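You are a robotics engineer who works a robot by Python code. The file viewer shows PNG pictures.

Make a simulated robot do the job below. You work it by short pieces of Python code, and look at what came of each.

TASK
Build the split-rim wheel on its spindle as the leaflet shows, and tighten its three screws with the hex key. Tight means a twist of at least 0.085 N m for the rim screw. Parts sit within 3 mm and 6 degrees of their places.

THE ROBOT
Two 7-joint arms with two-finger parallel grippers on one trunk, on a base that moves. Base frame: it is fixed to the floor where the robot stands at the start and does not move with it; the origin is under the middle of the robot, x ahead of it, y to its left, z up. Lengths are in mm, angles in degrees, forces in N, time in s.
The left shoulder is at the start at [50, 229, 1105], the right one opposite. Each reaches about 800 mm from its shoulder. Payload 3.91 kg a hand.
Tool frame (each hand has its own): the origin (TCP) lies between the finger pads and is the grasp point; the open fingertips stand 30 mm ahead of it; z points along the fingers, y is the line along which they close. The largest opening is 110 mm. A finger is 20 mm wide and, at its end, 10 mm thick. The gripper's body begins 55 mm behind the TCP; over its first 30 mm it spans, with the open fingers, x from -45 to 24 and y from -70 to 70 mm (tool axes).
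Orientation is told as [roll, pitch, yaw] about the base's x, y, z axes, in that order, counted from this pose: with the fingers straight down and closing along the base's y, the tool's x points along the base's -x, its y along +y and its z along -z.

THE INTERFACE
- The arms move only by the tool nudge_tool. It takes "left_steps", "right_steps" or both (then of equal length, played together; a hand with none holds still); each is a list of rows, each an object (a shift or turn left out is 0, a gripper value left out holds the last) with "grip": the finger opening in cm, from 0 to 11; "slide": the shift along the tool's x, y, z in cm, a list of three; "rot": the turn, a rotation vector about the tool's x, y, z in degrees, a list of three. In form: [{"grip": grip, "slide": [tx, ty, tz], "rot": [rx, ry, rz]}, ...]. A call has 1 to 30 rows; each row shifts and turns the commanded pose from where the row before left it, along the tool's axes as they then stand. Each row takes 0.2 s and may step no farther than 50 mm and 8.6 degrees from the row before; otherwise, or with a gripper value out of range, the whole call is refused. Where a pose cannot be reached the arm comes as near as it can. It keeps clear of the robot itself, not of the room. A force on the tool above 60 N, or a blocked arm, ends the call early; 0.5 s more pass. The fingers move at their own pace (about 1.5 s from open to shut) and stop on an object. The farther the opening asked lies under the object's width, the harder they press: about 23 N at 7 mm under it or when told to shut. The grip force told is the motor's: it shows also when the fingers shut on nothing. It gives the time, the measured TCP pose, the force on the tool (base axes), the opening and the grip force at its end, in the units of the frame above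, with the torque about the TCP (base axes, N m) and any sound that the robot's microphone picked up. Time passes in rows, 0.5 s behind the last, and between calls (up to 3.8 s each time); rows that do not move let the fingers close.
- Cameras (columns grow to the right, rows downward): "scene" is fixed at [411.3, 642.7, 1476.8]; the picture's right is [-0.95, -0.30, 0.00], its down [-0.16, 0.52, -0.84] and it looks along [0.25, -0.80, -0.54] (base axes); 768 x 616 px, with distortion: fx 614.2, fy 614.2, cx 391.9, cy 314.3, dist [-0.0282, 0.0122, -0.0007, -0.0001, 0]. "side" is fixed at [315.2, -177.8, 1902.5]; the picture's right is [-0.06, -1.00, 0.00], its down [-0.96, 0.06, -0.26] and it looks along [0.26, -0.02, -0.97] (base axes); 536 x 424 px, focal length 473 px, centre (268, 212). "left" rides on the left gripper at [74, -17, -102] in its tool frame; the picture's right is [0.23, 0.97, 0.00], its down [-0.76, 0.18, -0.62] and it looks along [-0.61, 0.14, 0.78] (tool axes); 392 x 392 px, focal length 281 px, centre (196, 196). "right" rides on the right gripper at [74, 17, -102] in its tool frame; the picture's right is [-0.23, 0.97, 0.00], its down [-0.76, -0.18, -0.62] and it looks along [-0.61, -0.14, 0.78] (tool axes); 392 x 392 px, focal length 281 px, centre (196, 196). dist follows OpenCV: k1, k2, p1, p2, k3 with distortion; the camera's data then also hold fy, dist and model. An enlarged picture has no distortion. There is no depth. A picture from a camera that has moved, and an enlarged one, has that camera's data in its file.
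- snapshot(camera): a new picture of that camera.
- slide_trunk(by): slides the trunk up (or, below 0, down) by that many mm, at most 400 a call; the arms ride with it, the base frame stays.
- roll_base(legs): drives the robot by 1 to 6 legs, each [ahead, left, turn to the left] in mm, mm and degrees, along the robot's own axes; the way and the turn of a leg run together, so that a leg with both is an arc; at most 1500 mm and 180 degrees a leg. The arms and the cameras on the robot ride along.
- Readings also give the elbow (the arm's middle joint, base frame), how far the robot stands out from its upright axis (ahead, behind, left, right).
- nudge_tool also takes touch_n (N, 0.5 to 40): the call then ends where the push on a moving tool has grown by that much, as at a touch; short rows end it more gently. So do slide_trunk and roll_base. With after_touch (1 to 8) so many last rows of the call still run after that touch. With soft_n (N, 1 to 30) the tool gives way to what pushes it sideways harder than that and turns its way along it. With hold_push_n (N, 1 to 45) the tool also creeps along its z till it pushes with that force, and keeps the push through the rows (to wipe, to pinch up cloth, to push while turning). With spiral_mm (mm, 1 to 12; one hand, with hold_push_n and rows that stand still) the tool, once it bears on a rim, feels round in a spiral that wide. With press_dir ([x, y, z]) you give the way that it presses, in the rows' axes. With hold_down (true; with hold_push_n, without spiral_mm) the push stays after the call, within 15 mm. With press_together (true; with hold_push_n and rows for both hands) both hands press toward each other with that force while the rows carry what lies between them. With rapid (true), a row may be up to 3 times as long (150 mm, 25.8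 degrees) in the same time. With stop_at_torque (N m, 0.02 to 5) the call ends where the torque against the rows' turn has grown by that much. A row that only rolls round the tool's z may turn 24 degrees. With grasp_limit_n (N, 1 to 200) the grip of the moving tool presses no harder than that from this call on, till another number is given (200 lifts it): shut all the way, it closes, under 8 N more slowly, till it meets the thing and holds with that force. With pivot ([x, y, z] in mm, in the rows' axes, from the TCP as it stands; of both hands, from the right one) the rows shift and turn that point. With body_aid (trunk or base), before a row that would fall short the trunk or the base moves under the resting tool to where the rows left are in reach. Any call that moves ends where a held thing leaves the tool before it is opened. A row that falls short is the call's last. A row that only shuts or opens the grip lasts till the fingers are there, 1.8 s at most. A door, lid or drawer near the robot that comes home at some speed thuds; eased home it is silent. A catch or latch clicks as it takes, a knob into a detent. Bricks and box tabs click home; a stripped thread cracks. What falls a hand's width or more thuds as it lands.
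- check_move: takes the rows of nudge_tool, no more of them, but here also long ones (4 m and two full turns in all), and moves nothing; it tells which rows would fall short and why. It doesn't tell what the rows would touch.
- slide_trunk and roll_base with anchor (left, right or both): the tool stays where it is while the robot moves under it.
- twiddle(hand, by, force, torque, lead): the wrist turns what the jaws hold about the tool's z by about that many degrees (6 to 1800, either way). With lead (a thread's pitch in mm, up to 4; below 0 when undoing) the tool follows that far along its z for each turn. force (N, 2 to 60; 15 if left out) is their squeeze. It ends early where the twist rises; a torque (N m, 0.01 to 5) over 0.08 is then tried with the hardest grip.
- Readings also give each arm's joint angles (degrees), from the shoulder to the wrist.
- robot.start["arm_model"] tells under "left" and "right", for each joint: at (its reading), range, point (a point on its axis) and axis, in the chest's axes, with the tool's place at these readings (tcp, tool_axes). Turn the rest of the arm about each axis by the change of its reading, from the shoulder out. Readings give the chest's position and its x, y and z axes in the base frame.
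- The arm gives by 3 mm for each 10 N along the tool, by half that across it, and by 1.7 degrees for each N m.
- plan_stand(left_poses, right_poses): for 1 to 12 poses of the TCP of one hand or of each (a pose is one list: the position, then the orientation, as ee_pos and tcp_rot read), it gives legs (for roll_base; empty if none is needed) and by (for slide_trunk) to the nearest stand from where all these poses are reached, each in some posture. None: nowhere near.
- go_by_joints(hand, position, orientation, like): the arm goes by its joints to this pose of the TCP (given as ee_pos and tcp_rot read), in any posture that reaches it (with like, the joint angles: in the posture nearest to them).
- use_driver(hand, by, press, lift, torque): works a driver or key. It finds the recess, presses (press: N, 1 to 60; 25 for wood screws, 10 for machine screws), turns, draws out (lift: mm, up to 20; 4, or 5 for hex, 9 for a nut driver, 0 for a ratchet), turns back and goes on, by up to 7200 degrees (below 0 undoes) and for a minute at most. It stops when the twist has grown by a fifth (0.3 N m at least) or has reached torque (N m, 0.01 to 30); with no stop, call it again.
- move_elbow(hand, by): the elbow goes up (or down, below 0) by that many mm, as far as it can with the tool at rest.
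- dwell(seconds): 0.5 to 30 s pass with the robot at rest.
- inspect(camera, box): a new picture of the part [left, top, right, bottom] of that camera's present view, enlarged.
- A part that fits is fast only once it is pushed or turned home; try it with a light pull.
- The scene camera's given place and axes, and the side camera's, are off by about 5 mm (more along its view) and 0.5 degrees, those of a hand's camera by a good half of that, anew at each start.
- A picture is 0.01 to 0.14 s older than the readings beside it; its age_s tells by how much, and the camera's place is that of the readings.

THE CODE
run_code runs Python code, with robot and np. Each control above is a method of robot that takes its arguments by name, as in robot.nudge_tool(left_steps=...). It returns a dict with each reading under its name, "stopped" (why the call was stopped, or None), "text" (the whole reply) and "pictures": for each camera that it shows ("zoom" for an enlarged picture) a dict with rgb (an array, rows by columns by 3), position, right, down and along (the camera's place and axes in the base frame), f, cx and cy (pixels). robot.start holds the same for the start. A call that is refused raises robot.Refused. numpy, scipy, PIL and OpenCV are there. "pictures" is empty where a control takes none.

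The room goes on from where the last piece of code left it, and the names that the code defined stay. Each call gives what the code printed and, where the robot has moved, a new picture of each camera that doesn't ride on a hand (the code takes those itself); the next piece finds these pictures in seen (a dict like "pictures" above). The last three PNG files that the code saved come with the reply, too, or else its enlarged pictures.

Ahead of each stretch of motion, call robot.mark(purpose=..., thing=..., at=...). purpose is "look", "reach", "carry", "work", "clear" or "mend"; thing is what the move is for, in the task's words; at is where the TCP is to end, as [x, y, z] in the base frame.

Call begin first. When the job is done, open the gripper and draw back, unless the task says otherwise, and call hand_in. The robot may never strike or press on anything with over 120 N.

Request:
begin()

```text
The code runs in /workdir/runs/start0.
clock: 0.0
left_ee_pos: [415.4, 37.9, 1151.9]
left_tcp_rot: [0.0, -0.1, 0.1]
left_contact_force: [-0.6, -0.4, -1.1]
left_torque: [0.03, 0.0, -0.01]
left_grip_width: 109.8
left_gripper_force: 0.0
left_joint angles: [112.1, 16.7, -74.8, 85.4, -69.1, 112.0, -104.3]
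left_elbow: [326.7, 301.9, 1224.1]
right_ee_pos: [349.6, -329.1, 1110.0]
right_tcp_rot: [-0.1, 0.0, 0.0]
right_contact_force: [0.4, -0.2, -0.2]
right_torque: [-0.02, -0.02, -0.01]
right_grip_width: 110.1
right_gripper_force: 0.0
right_joint angles: [-7.9, 123.8, 27.5, 112.5, -52.6, 91.6, -146.3]
right_elbow: [92.0, -482.0, 1282.1]
trunk travel left (down, up): [-325.0, 178.0]
robot x, y, heading: [2.8, -1.8, 0.1]
stands out: [460.0, 295.0, 366.0, 556.0]
chest position: [-0.5, 0.5, 1103.5]
chest axes: [[1.0, 0.0, 0.0], [0.0, 1.0, 0.0], [0.0, 0.0, 1.0]]
at 0 s; pictures: scene, side
```

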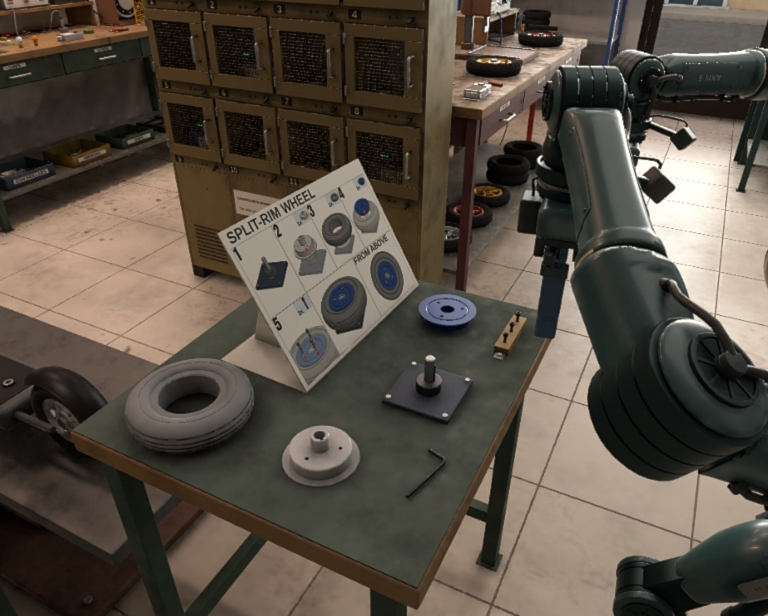

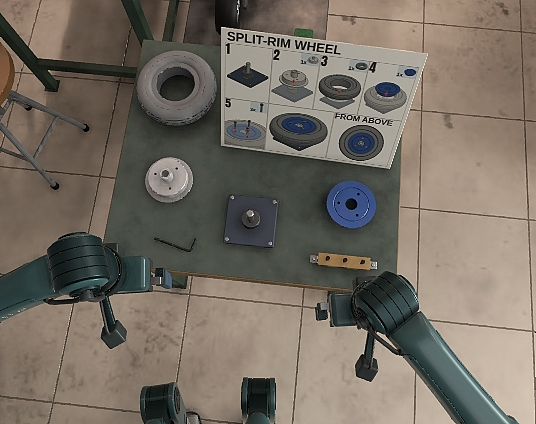

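```python
print(robot.start.keys())
print(robot.start['arm_model'])
for k,v in robot.start['pictures'].items():
    print(k,{a:b for a,b in v.items() if a!='rgb'})
from PIL import Image
import cv2
def save(r,name):
    p=r['pictures']
    k=list(p.keys())[0]
    Image.fromarray(p[k]['rgb']).save(name)
    return p[k]
z=robot.inspect(camera='side',box=[215,20,430,175]); zl=save(z,'a.png'); print(z['text'])
z=robot.inspect(camera='scene',box=[210,150,430,400]); save(z,'b.png')
```

```text
dict_keys(['stopped', 'text', 'clock', 'left_ee_pos', 'left_tcp_rot', 'left_contact_force', 'left_torque', 'left_grip_width', 'left_gripper_force', 'left_joint angles', 'left_elbow', 'right_ee_pos', 'right_tcp_rot', 'right_contact_force', 'right_torque', 'right_grip_width', 'right_gripper_force', 'right_joint angles', 'right_elbow', 'trunk travel left (down, up)', 'robot x, y, heading', 'stands out', 'chest position', 'chest axes', 'pictures', 'arm_model'])
{'left': {'at': [112.08, 16.74, -74.78, 85.39, -69.07, 112.03, -104.32], 'range': [[-66.0, 170.0], [-23.0, 147.0], [-147.0, 147.0], [2.0, 144.0], [-164.0, 164.0], [-115.0, 115.0], [-172.0, 172.0]], 'point': [[50.0, 164.6, 0.0], [50.0, 229.0, 0.0], [132.5, 255.8, 33.5], [328.3, 299.8, 118.5], [367.8, 220.8, 161.2], [414.6, 37.6, 237.8], [414.6, 37.6, 182.8]], 'axis': [[0.0, -1.0, 0.0], [-0.3759, 0.0, 0.9267], [-0.8874, -0.288, -0.3599], [0.4327, -0.2514, -0.8658], [-0.2296, 0.898, -0.3754], [0.9689, 0.2476, -0.0002], [0.0001, 0.0005, 1.0]], 'slides': [False, False, False, False, False, False, False], 'tcp': [414.6, 37.5, 47.8], 'tool_axes': [[-1.0, -0.0003, 0.0001], [-0.0003, 1.0, -0.0005], [-0.0001, -0.0005, -1.0]]}, 'right': {'at': [-7.9, 123.76, 27.49, 112.45, -52.57, 91.6, -146.32], 'range': [[-66.0, 170.0], [-23.0, 147.0], [-147.0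, 147.0], [2.0, 144.0], [-164.0, 164.0], [-115.0, 115.0], [-172.0, 172.0]], 'point': [[50.0, -164.6, 0.0], [50.0, -229.0, 0.0], [57.1, -306.3, 51.2], [92.3, -481.6, 175.8], [180.7, -441.8, 190.7], [350.3, -328.6, 196.5], [350.3, -328.6, 141.5]], 'axis': [[0.0, -1.0, 0.0], [-0.9905, 0.0, 0.1374], [0.0764, -0.8314, 0.5505], [-0.3558, 0.493, 0.7939], [0.8316, 0.5546, 0.0284], [-0.5548, 0.832, 0.0002], [0.0003, 0.0005, -1.0]], 'slides': [False, False, False, False, False, False, False], 'tcp': [350.4, -328.5, 6.5], 'tool_axes': [[-1.0, -0.0003, -0.0003], [-0.0003, 1.0, 0.0005], [0.0003, 0.0005, -1.0]]}}
scene {'position': array([ 411.3,  642.7, 1476.8]), 'right': array([-0.9541, -0.2995,  0.    ]), 'down': array([-0.1631,  0.5197, -0.8386]), 'along': array([ 0.2511, -0.8002, -0.5447]), 'f': 614.2, 'cx': 391.9, 'cy': 314.3, 'fy': 614.2, 'dist': array([-0.0282,  0.0122, -0.0007, -0.0001,  0.    ]), 'model': 'radial', 'age_s': 0.084}
right {'position': array([ 275.4, -310.6, 1212.3]), 'right': array([0.2268, 0.9739, 0.0015]), 'down': array([ 0.762 , -0.1784,  0.6225]), 'along': array([ 0.6066, -0.14  , -0.7827]), 'f': 281.0, 'cx': 196.0, 'cy': 196.0, 'age_s': 0.096}
left {'position': array([ 339.7,   20.6, 1255.3]), 'right': array([-2.278e-01,  9.737e-01, -4.000e-04]), 'down': array([0.7612, 0.1784, 0.6235]), 'along': array([ 0.6072,  0.1417, -0.7818]), 'f': 281.0, 'cx': 196.0, 'cy': 196.0, 'age_s': 0.093}
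side {'position': array([ 315.2, -177.8, 1902.5]), 'right': array([-0.0637, -0.998 ,  0.    ]), 'down': array([-0.9646,  0.0615, -0.2565]), 'along': array([ 0.256 , -0.0163, -0.9665]), 'f': 472.7, 'cx': 268.0, 'cy': 212.0, 'age_s': 0.101}
2.49 times; it has an f, cx and cy of its own
at 0 s; pictures: a.png, b.png
```

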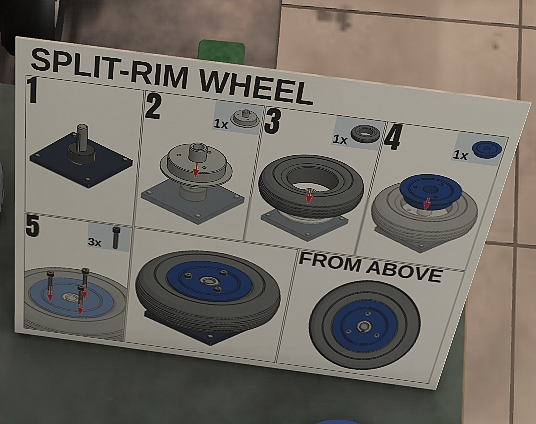

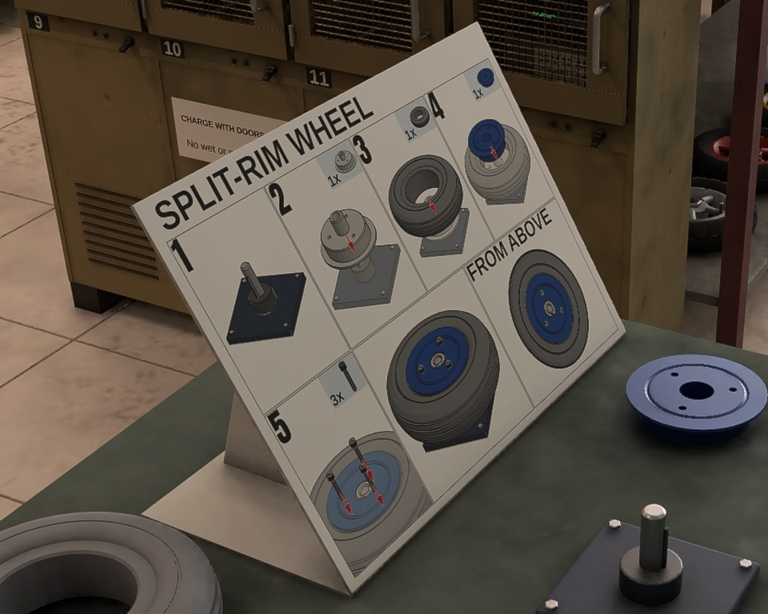

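```python
def big(p,name,s=2):
    im=Image.fromarray(p['rgb']); im=im.resize((int(im.width*s),int(im.height*s)),Image.BICUBIC); im.save(name)
def insp(cam,box,name,s=1):
    z=robot.inspect(camera=cam,box=box); p=list(z['pictures'].values())[0]; big(p,name,s); return p
p=insp('side',[222,48,322,118],'a.png',2)
p=insp('side',[312,55,422,125],'b.png',2)
p=insp('side',[220,100,330,165],'c.png',2)
```

```text
at 0 s; pictures: a.png, b.png, c.png
```

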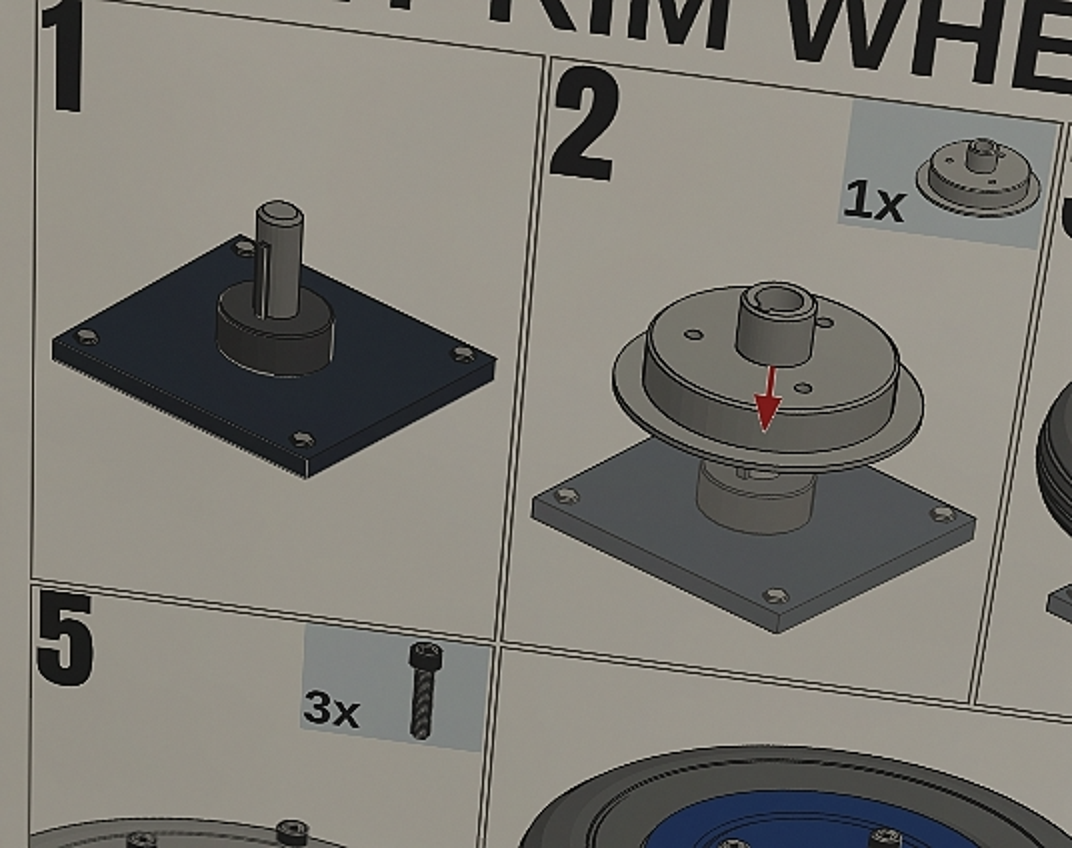

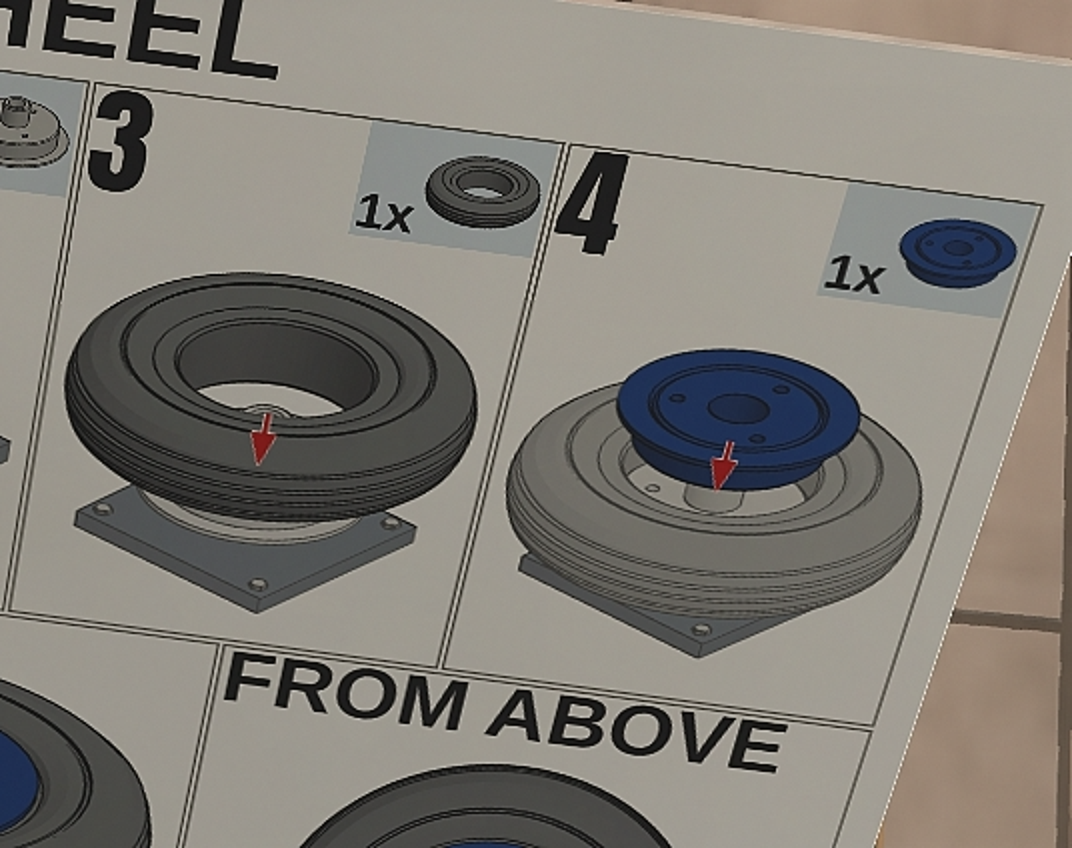

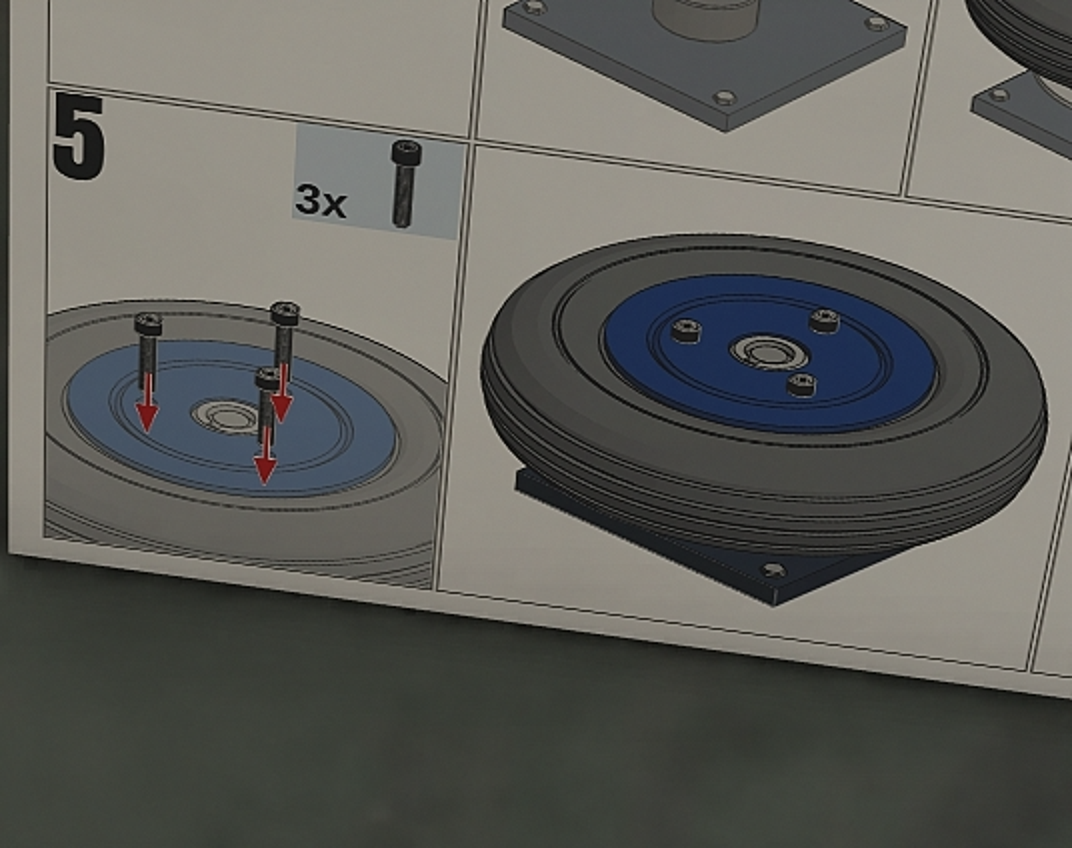

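```python
p=insp('side',[320,108,410,168],'a.png',2)
p=insp('scene',[245,190,385,300],'b.png',1.5)
p=insp('scene',[280,240,420,380],'c.png',1.5)
```

```text
at 0 s; pictures: a.png, b.png, c.png
```

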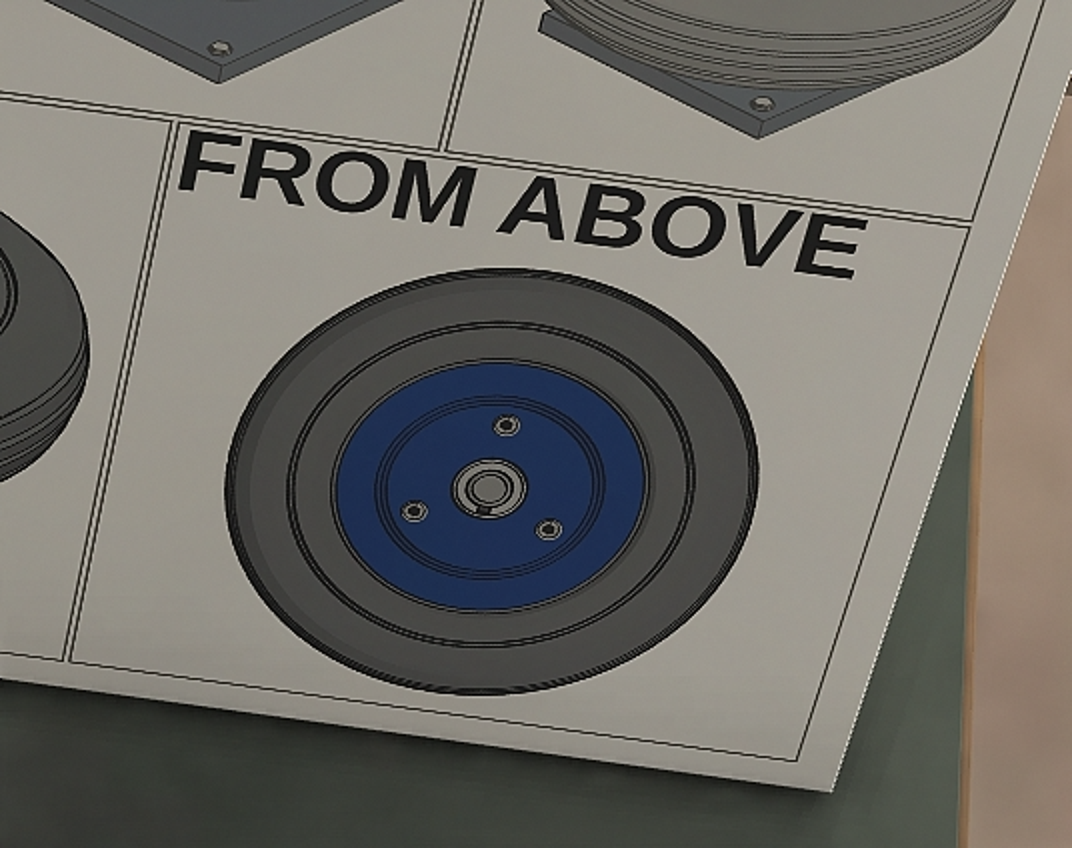

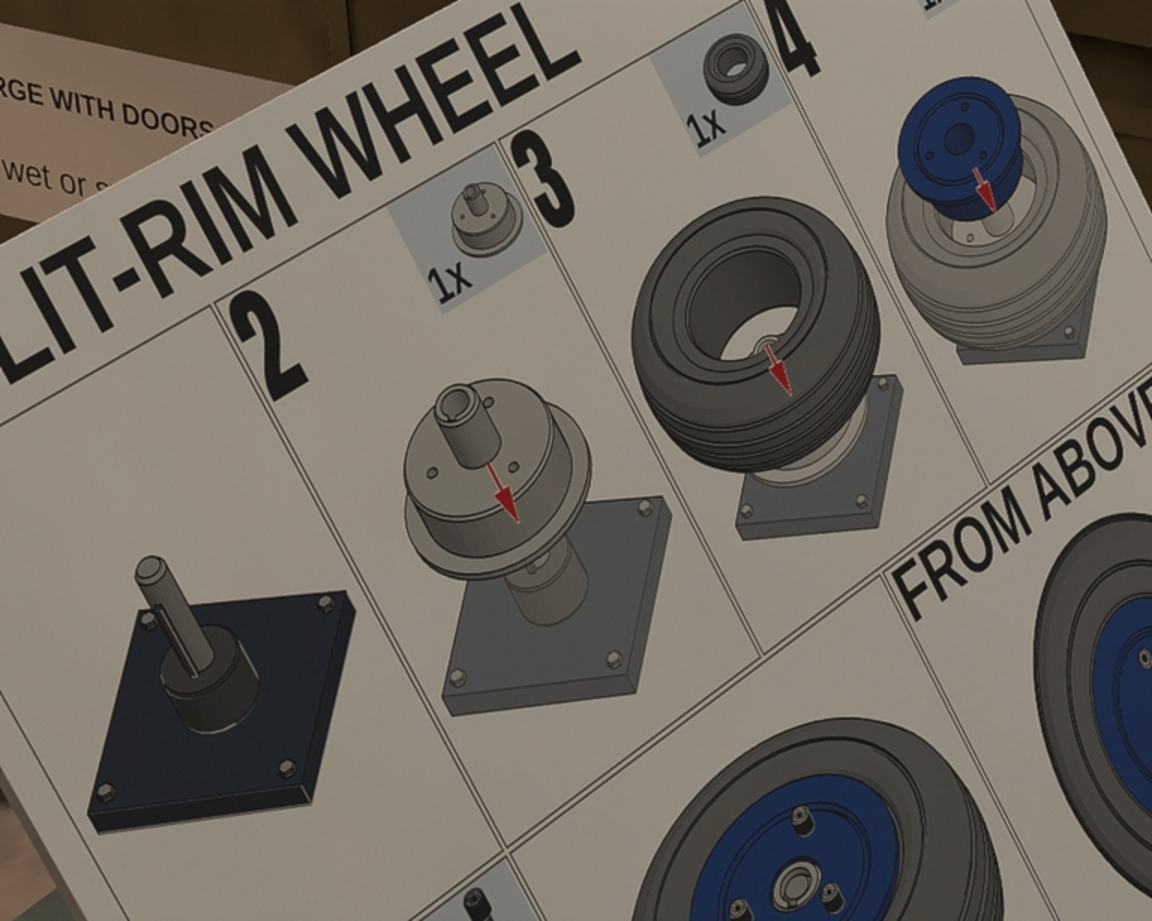

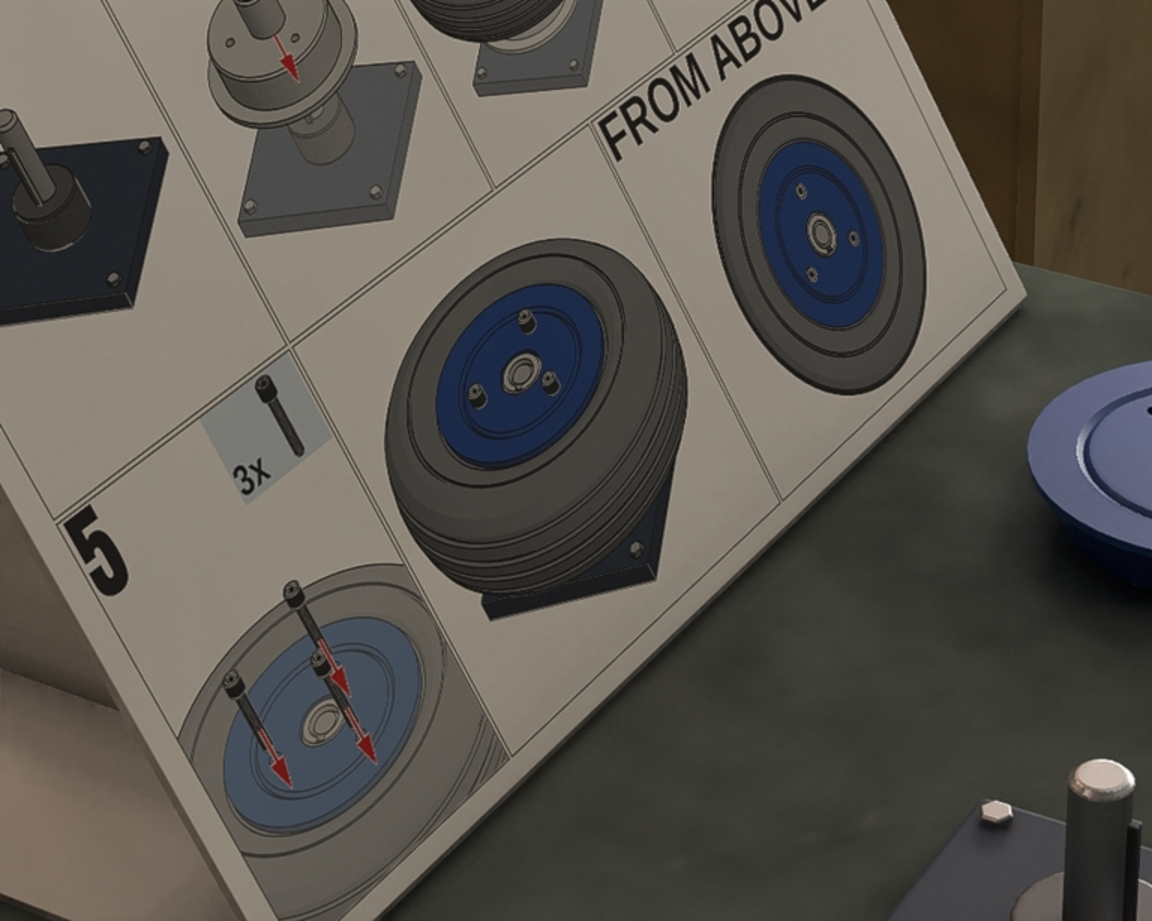

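```python
s_sp=insp('scene',[370,335,490,431],'a.png',1.5)
s_hub=insp('scene',[265,405,375,495],'b.png',1.5)
s_blue=insp('scene',[410,280,540,375],'c.png',1.5)
```

```text
at 0 s; pictures: a.png, b.png, c.png
```

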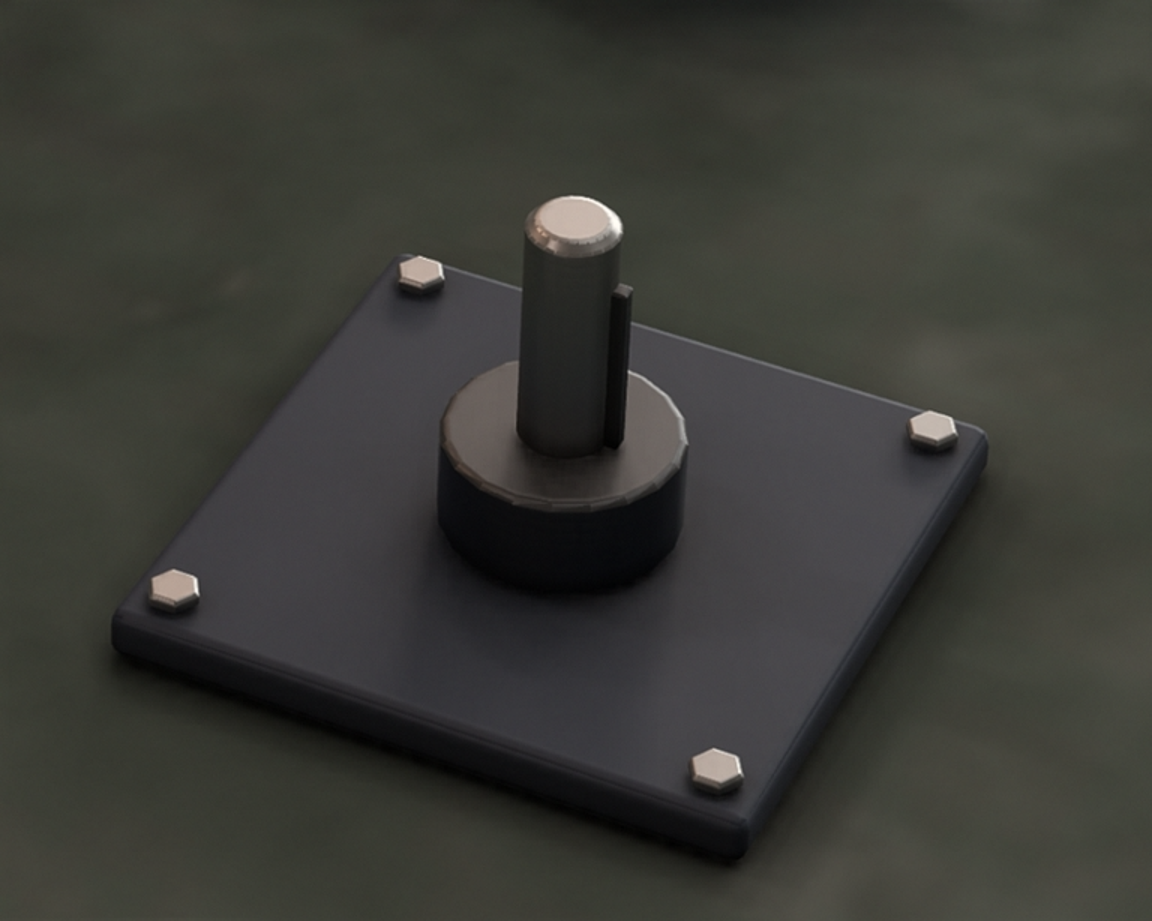

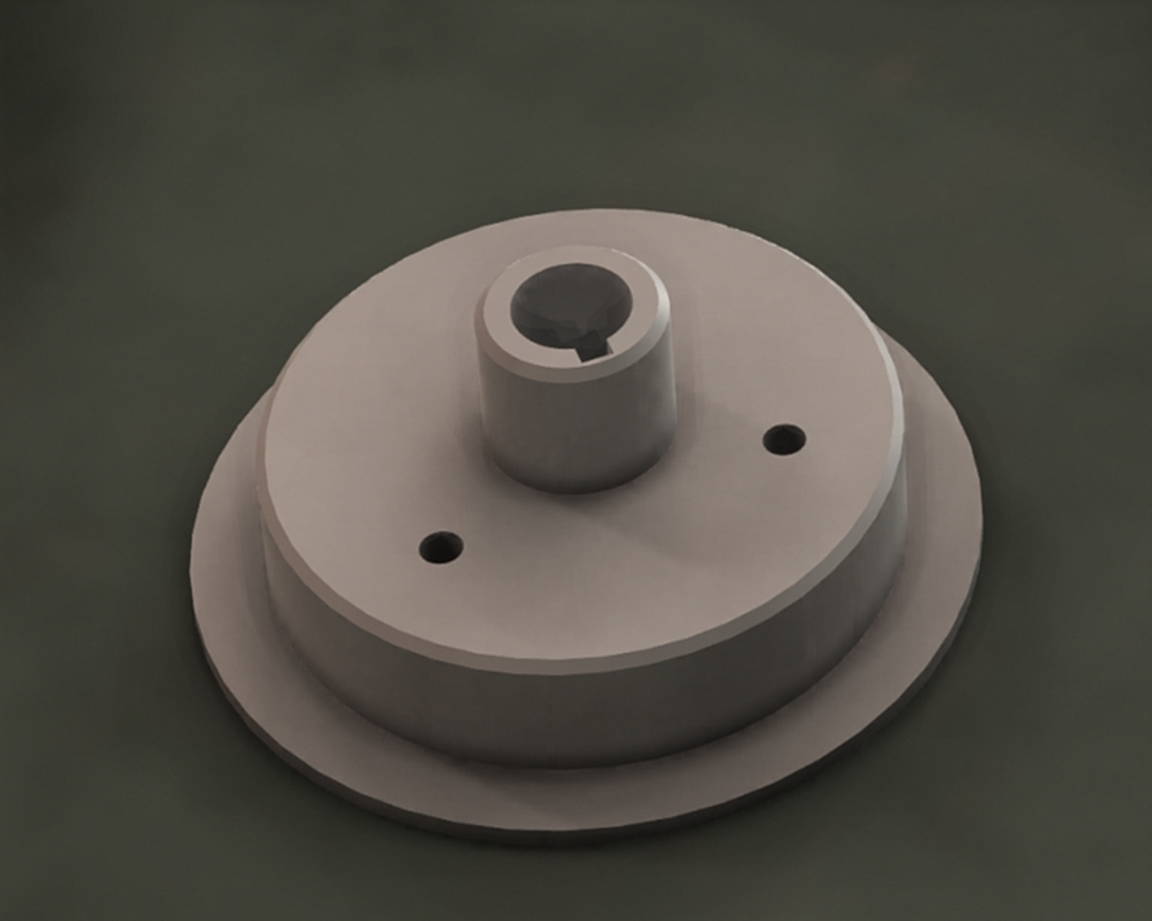

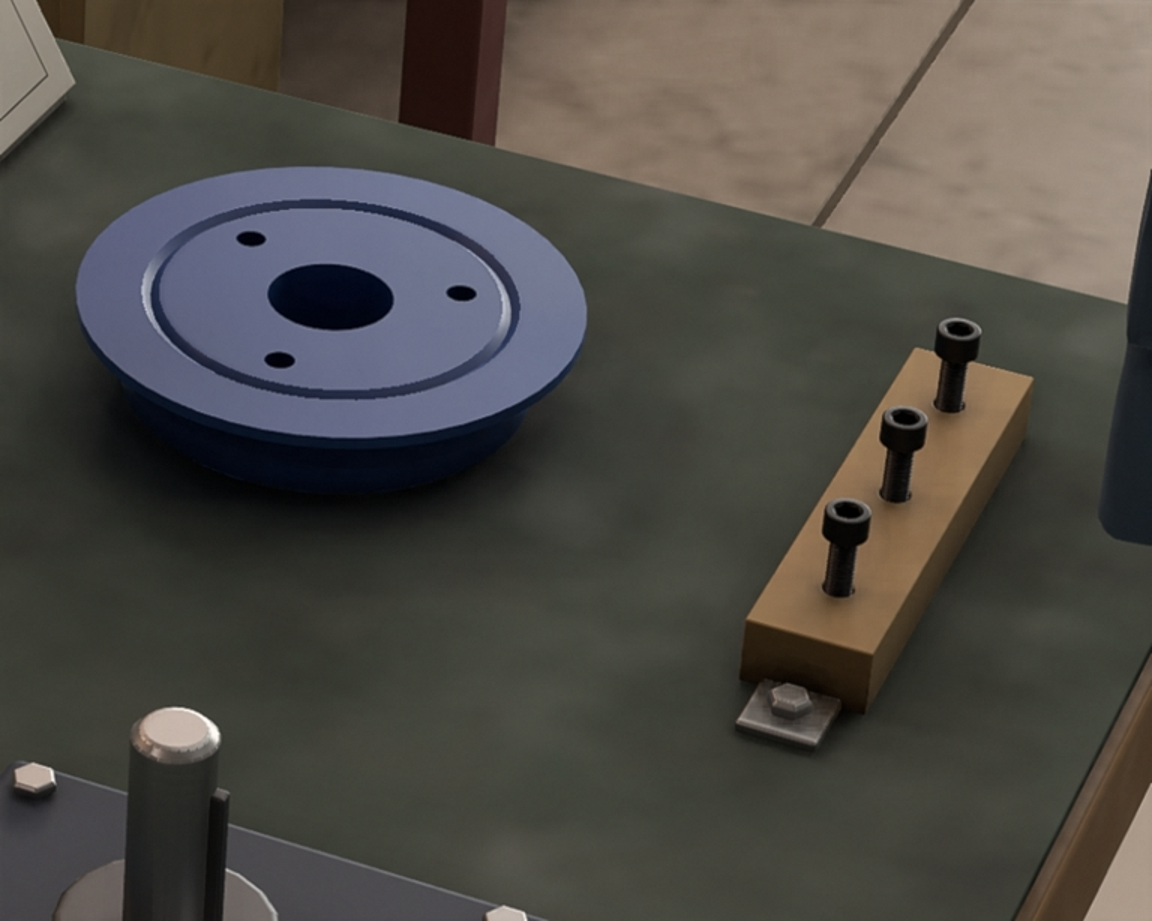

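```python
t_sp=insp('side',[208,183,298,254],'a.png',2)
t_hub=insp('side',[125,145,215,216],'b.png',2)
t_blue=insp('side',[305,170,395,241],'c.png',2)
```

```text
at 0 s; pictures: a.png, b.png, c.png
```

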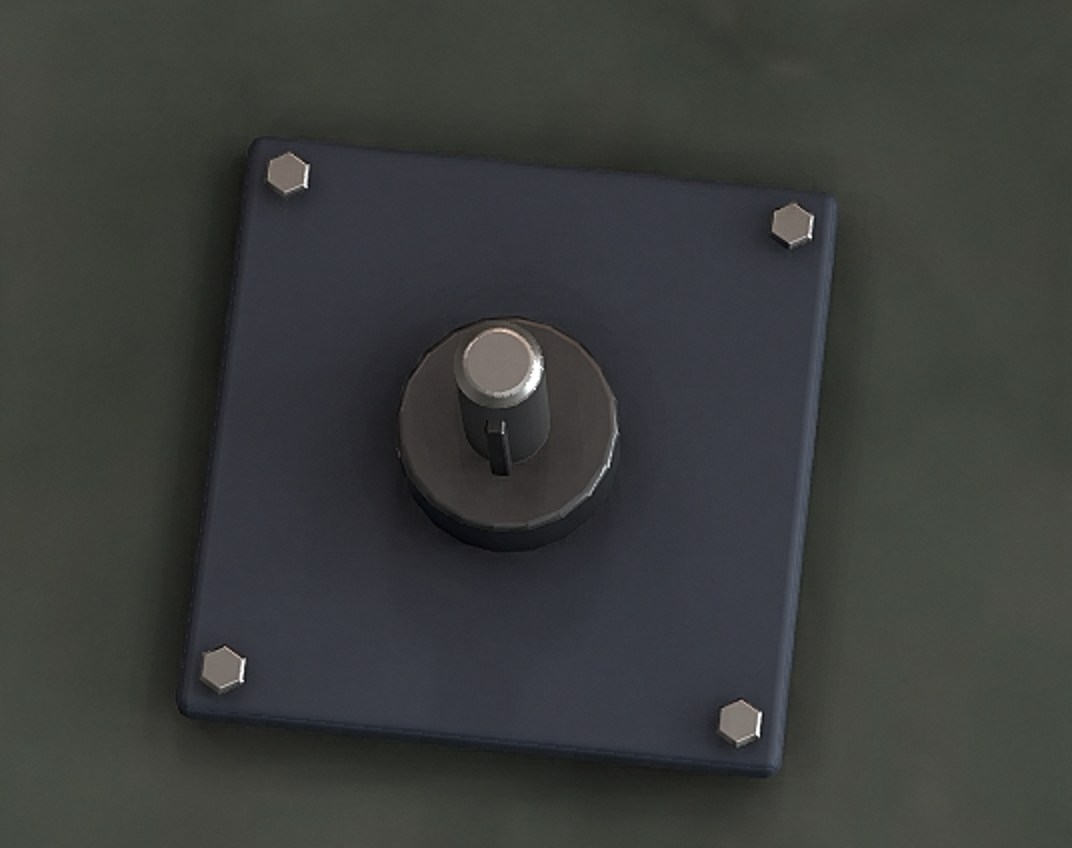

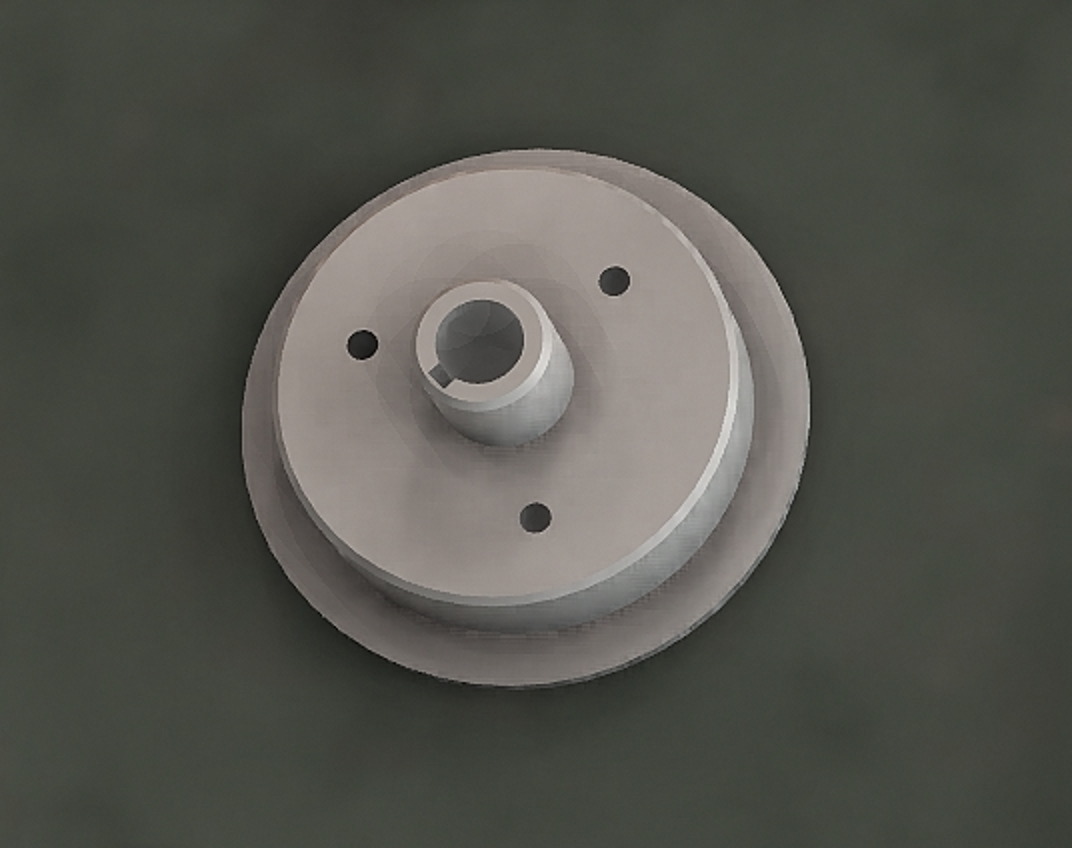

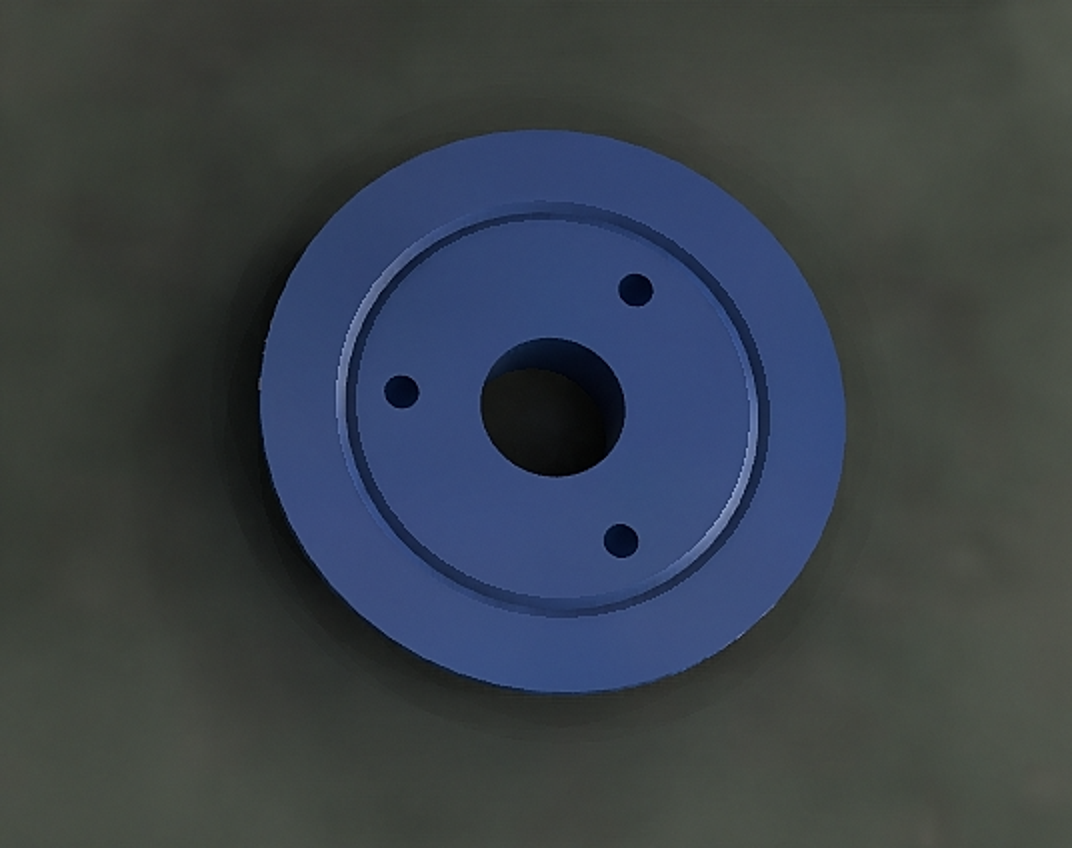

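```python
t_key=insp('side',[130,208,220,279],'a.png',2)
t_scr=insp('side',[300,226,390,297],'b.png',2)
t_ty=insp('side',[120,42,235,133],'c.png',2)
```

```text
at 0 s; pictures: a.png, b.png, c.png
```

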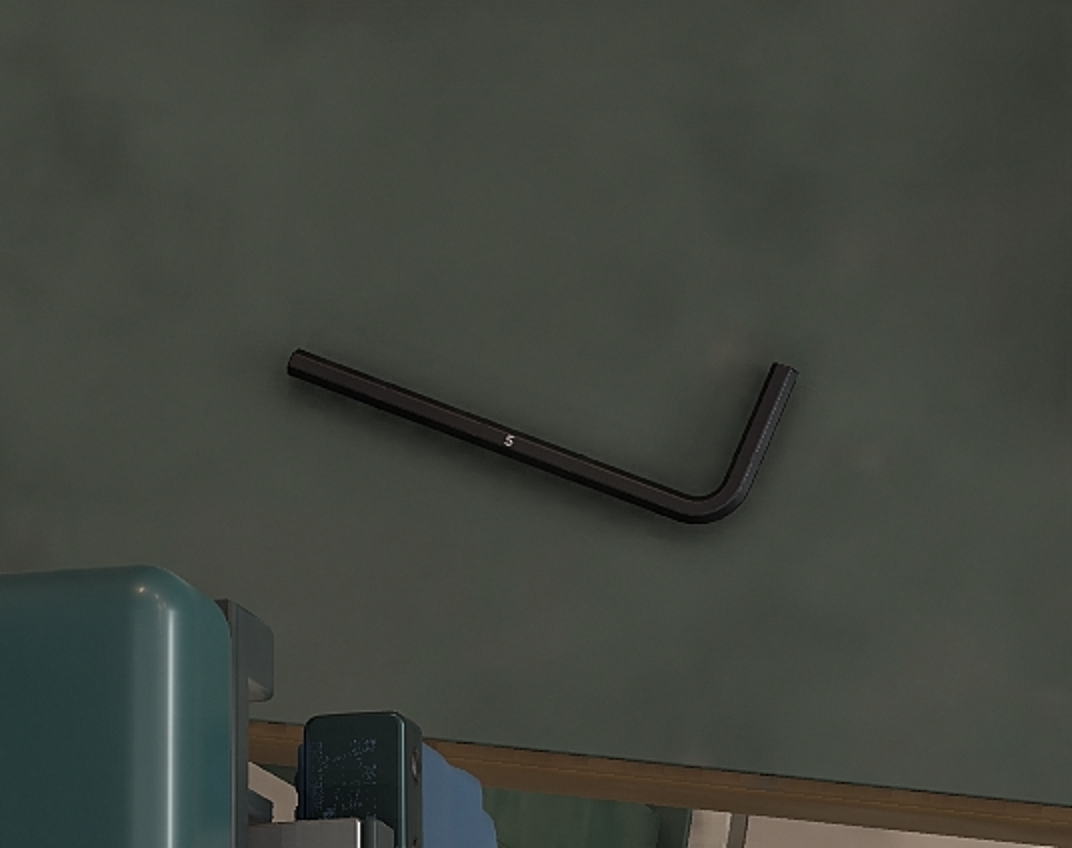

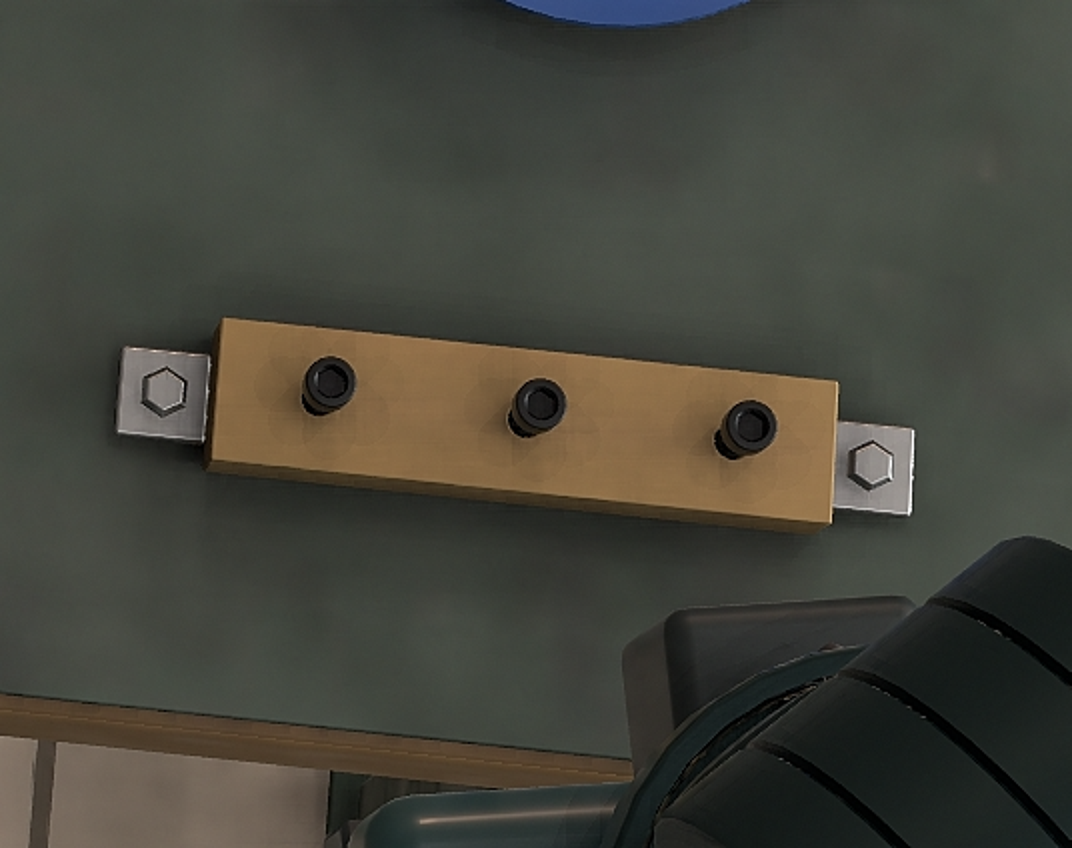

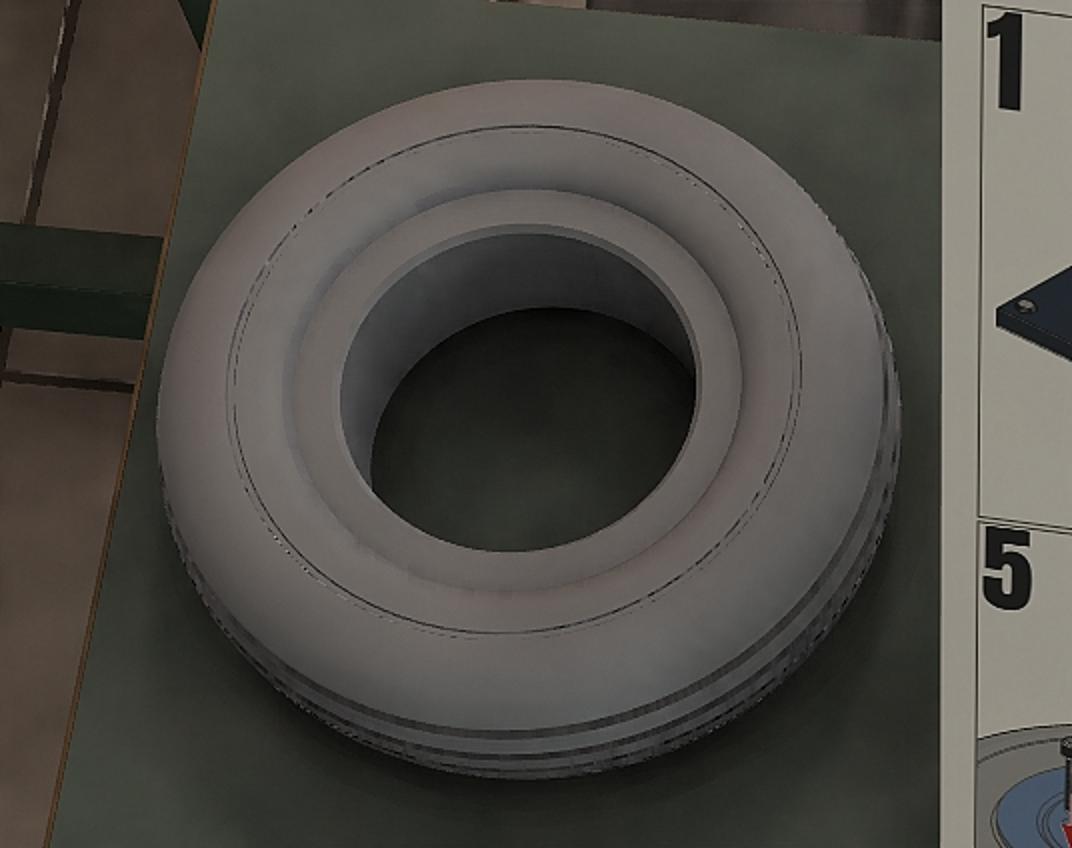

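```python
s_key=insp('scene',[375,432,475,512],'a.png',1.5)
s_scr=insp('scene',[465,298,555,370],'b.png',1.5)
s_ty=insp('scene',[112,345,268,470],'c.png',1.5)
```

```text
at 0 s; pictures: a.png, b.png, c.png
```

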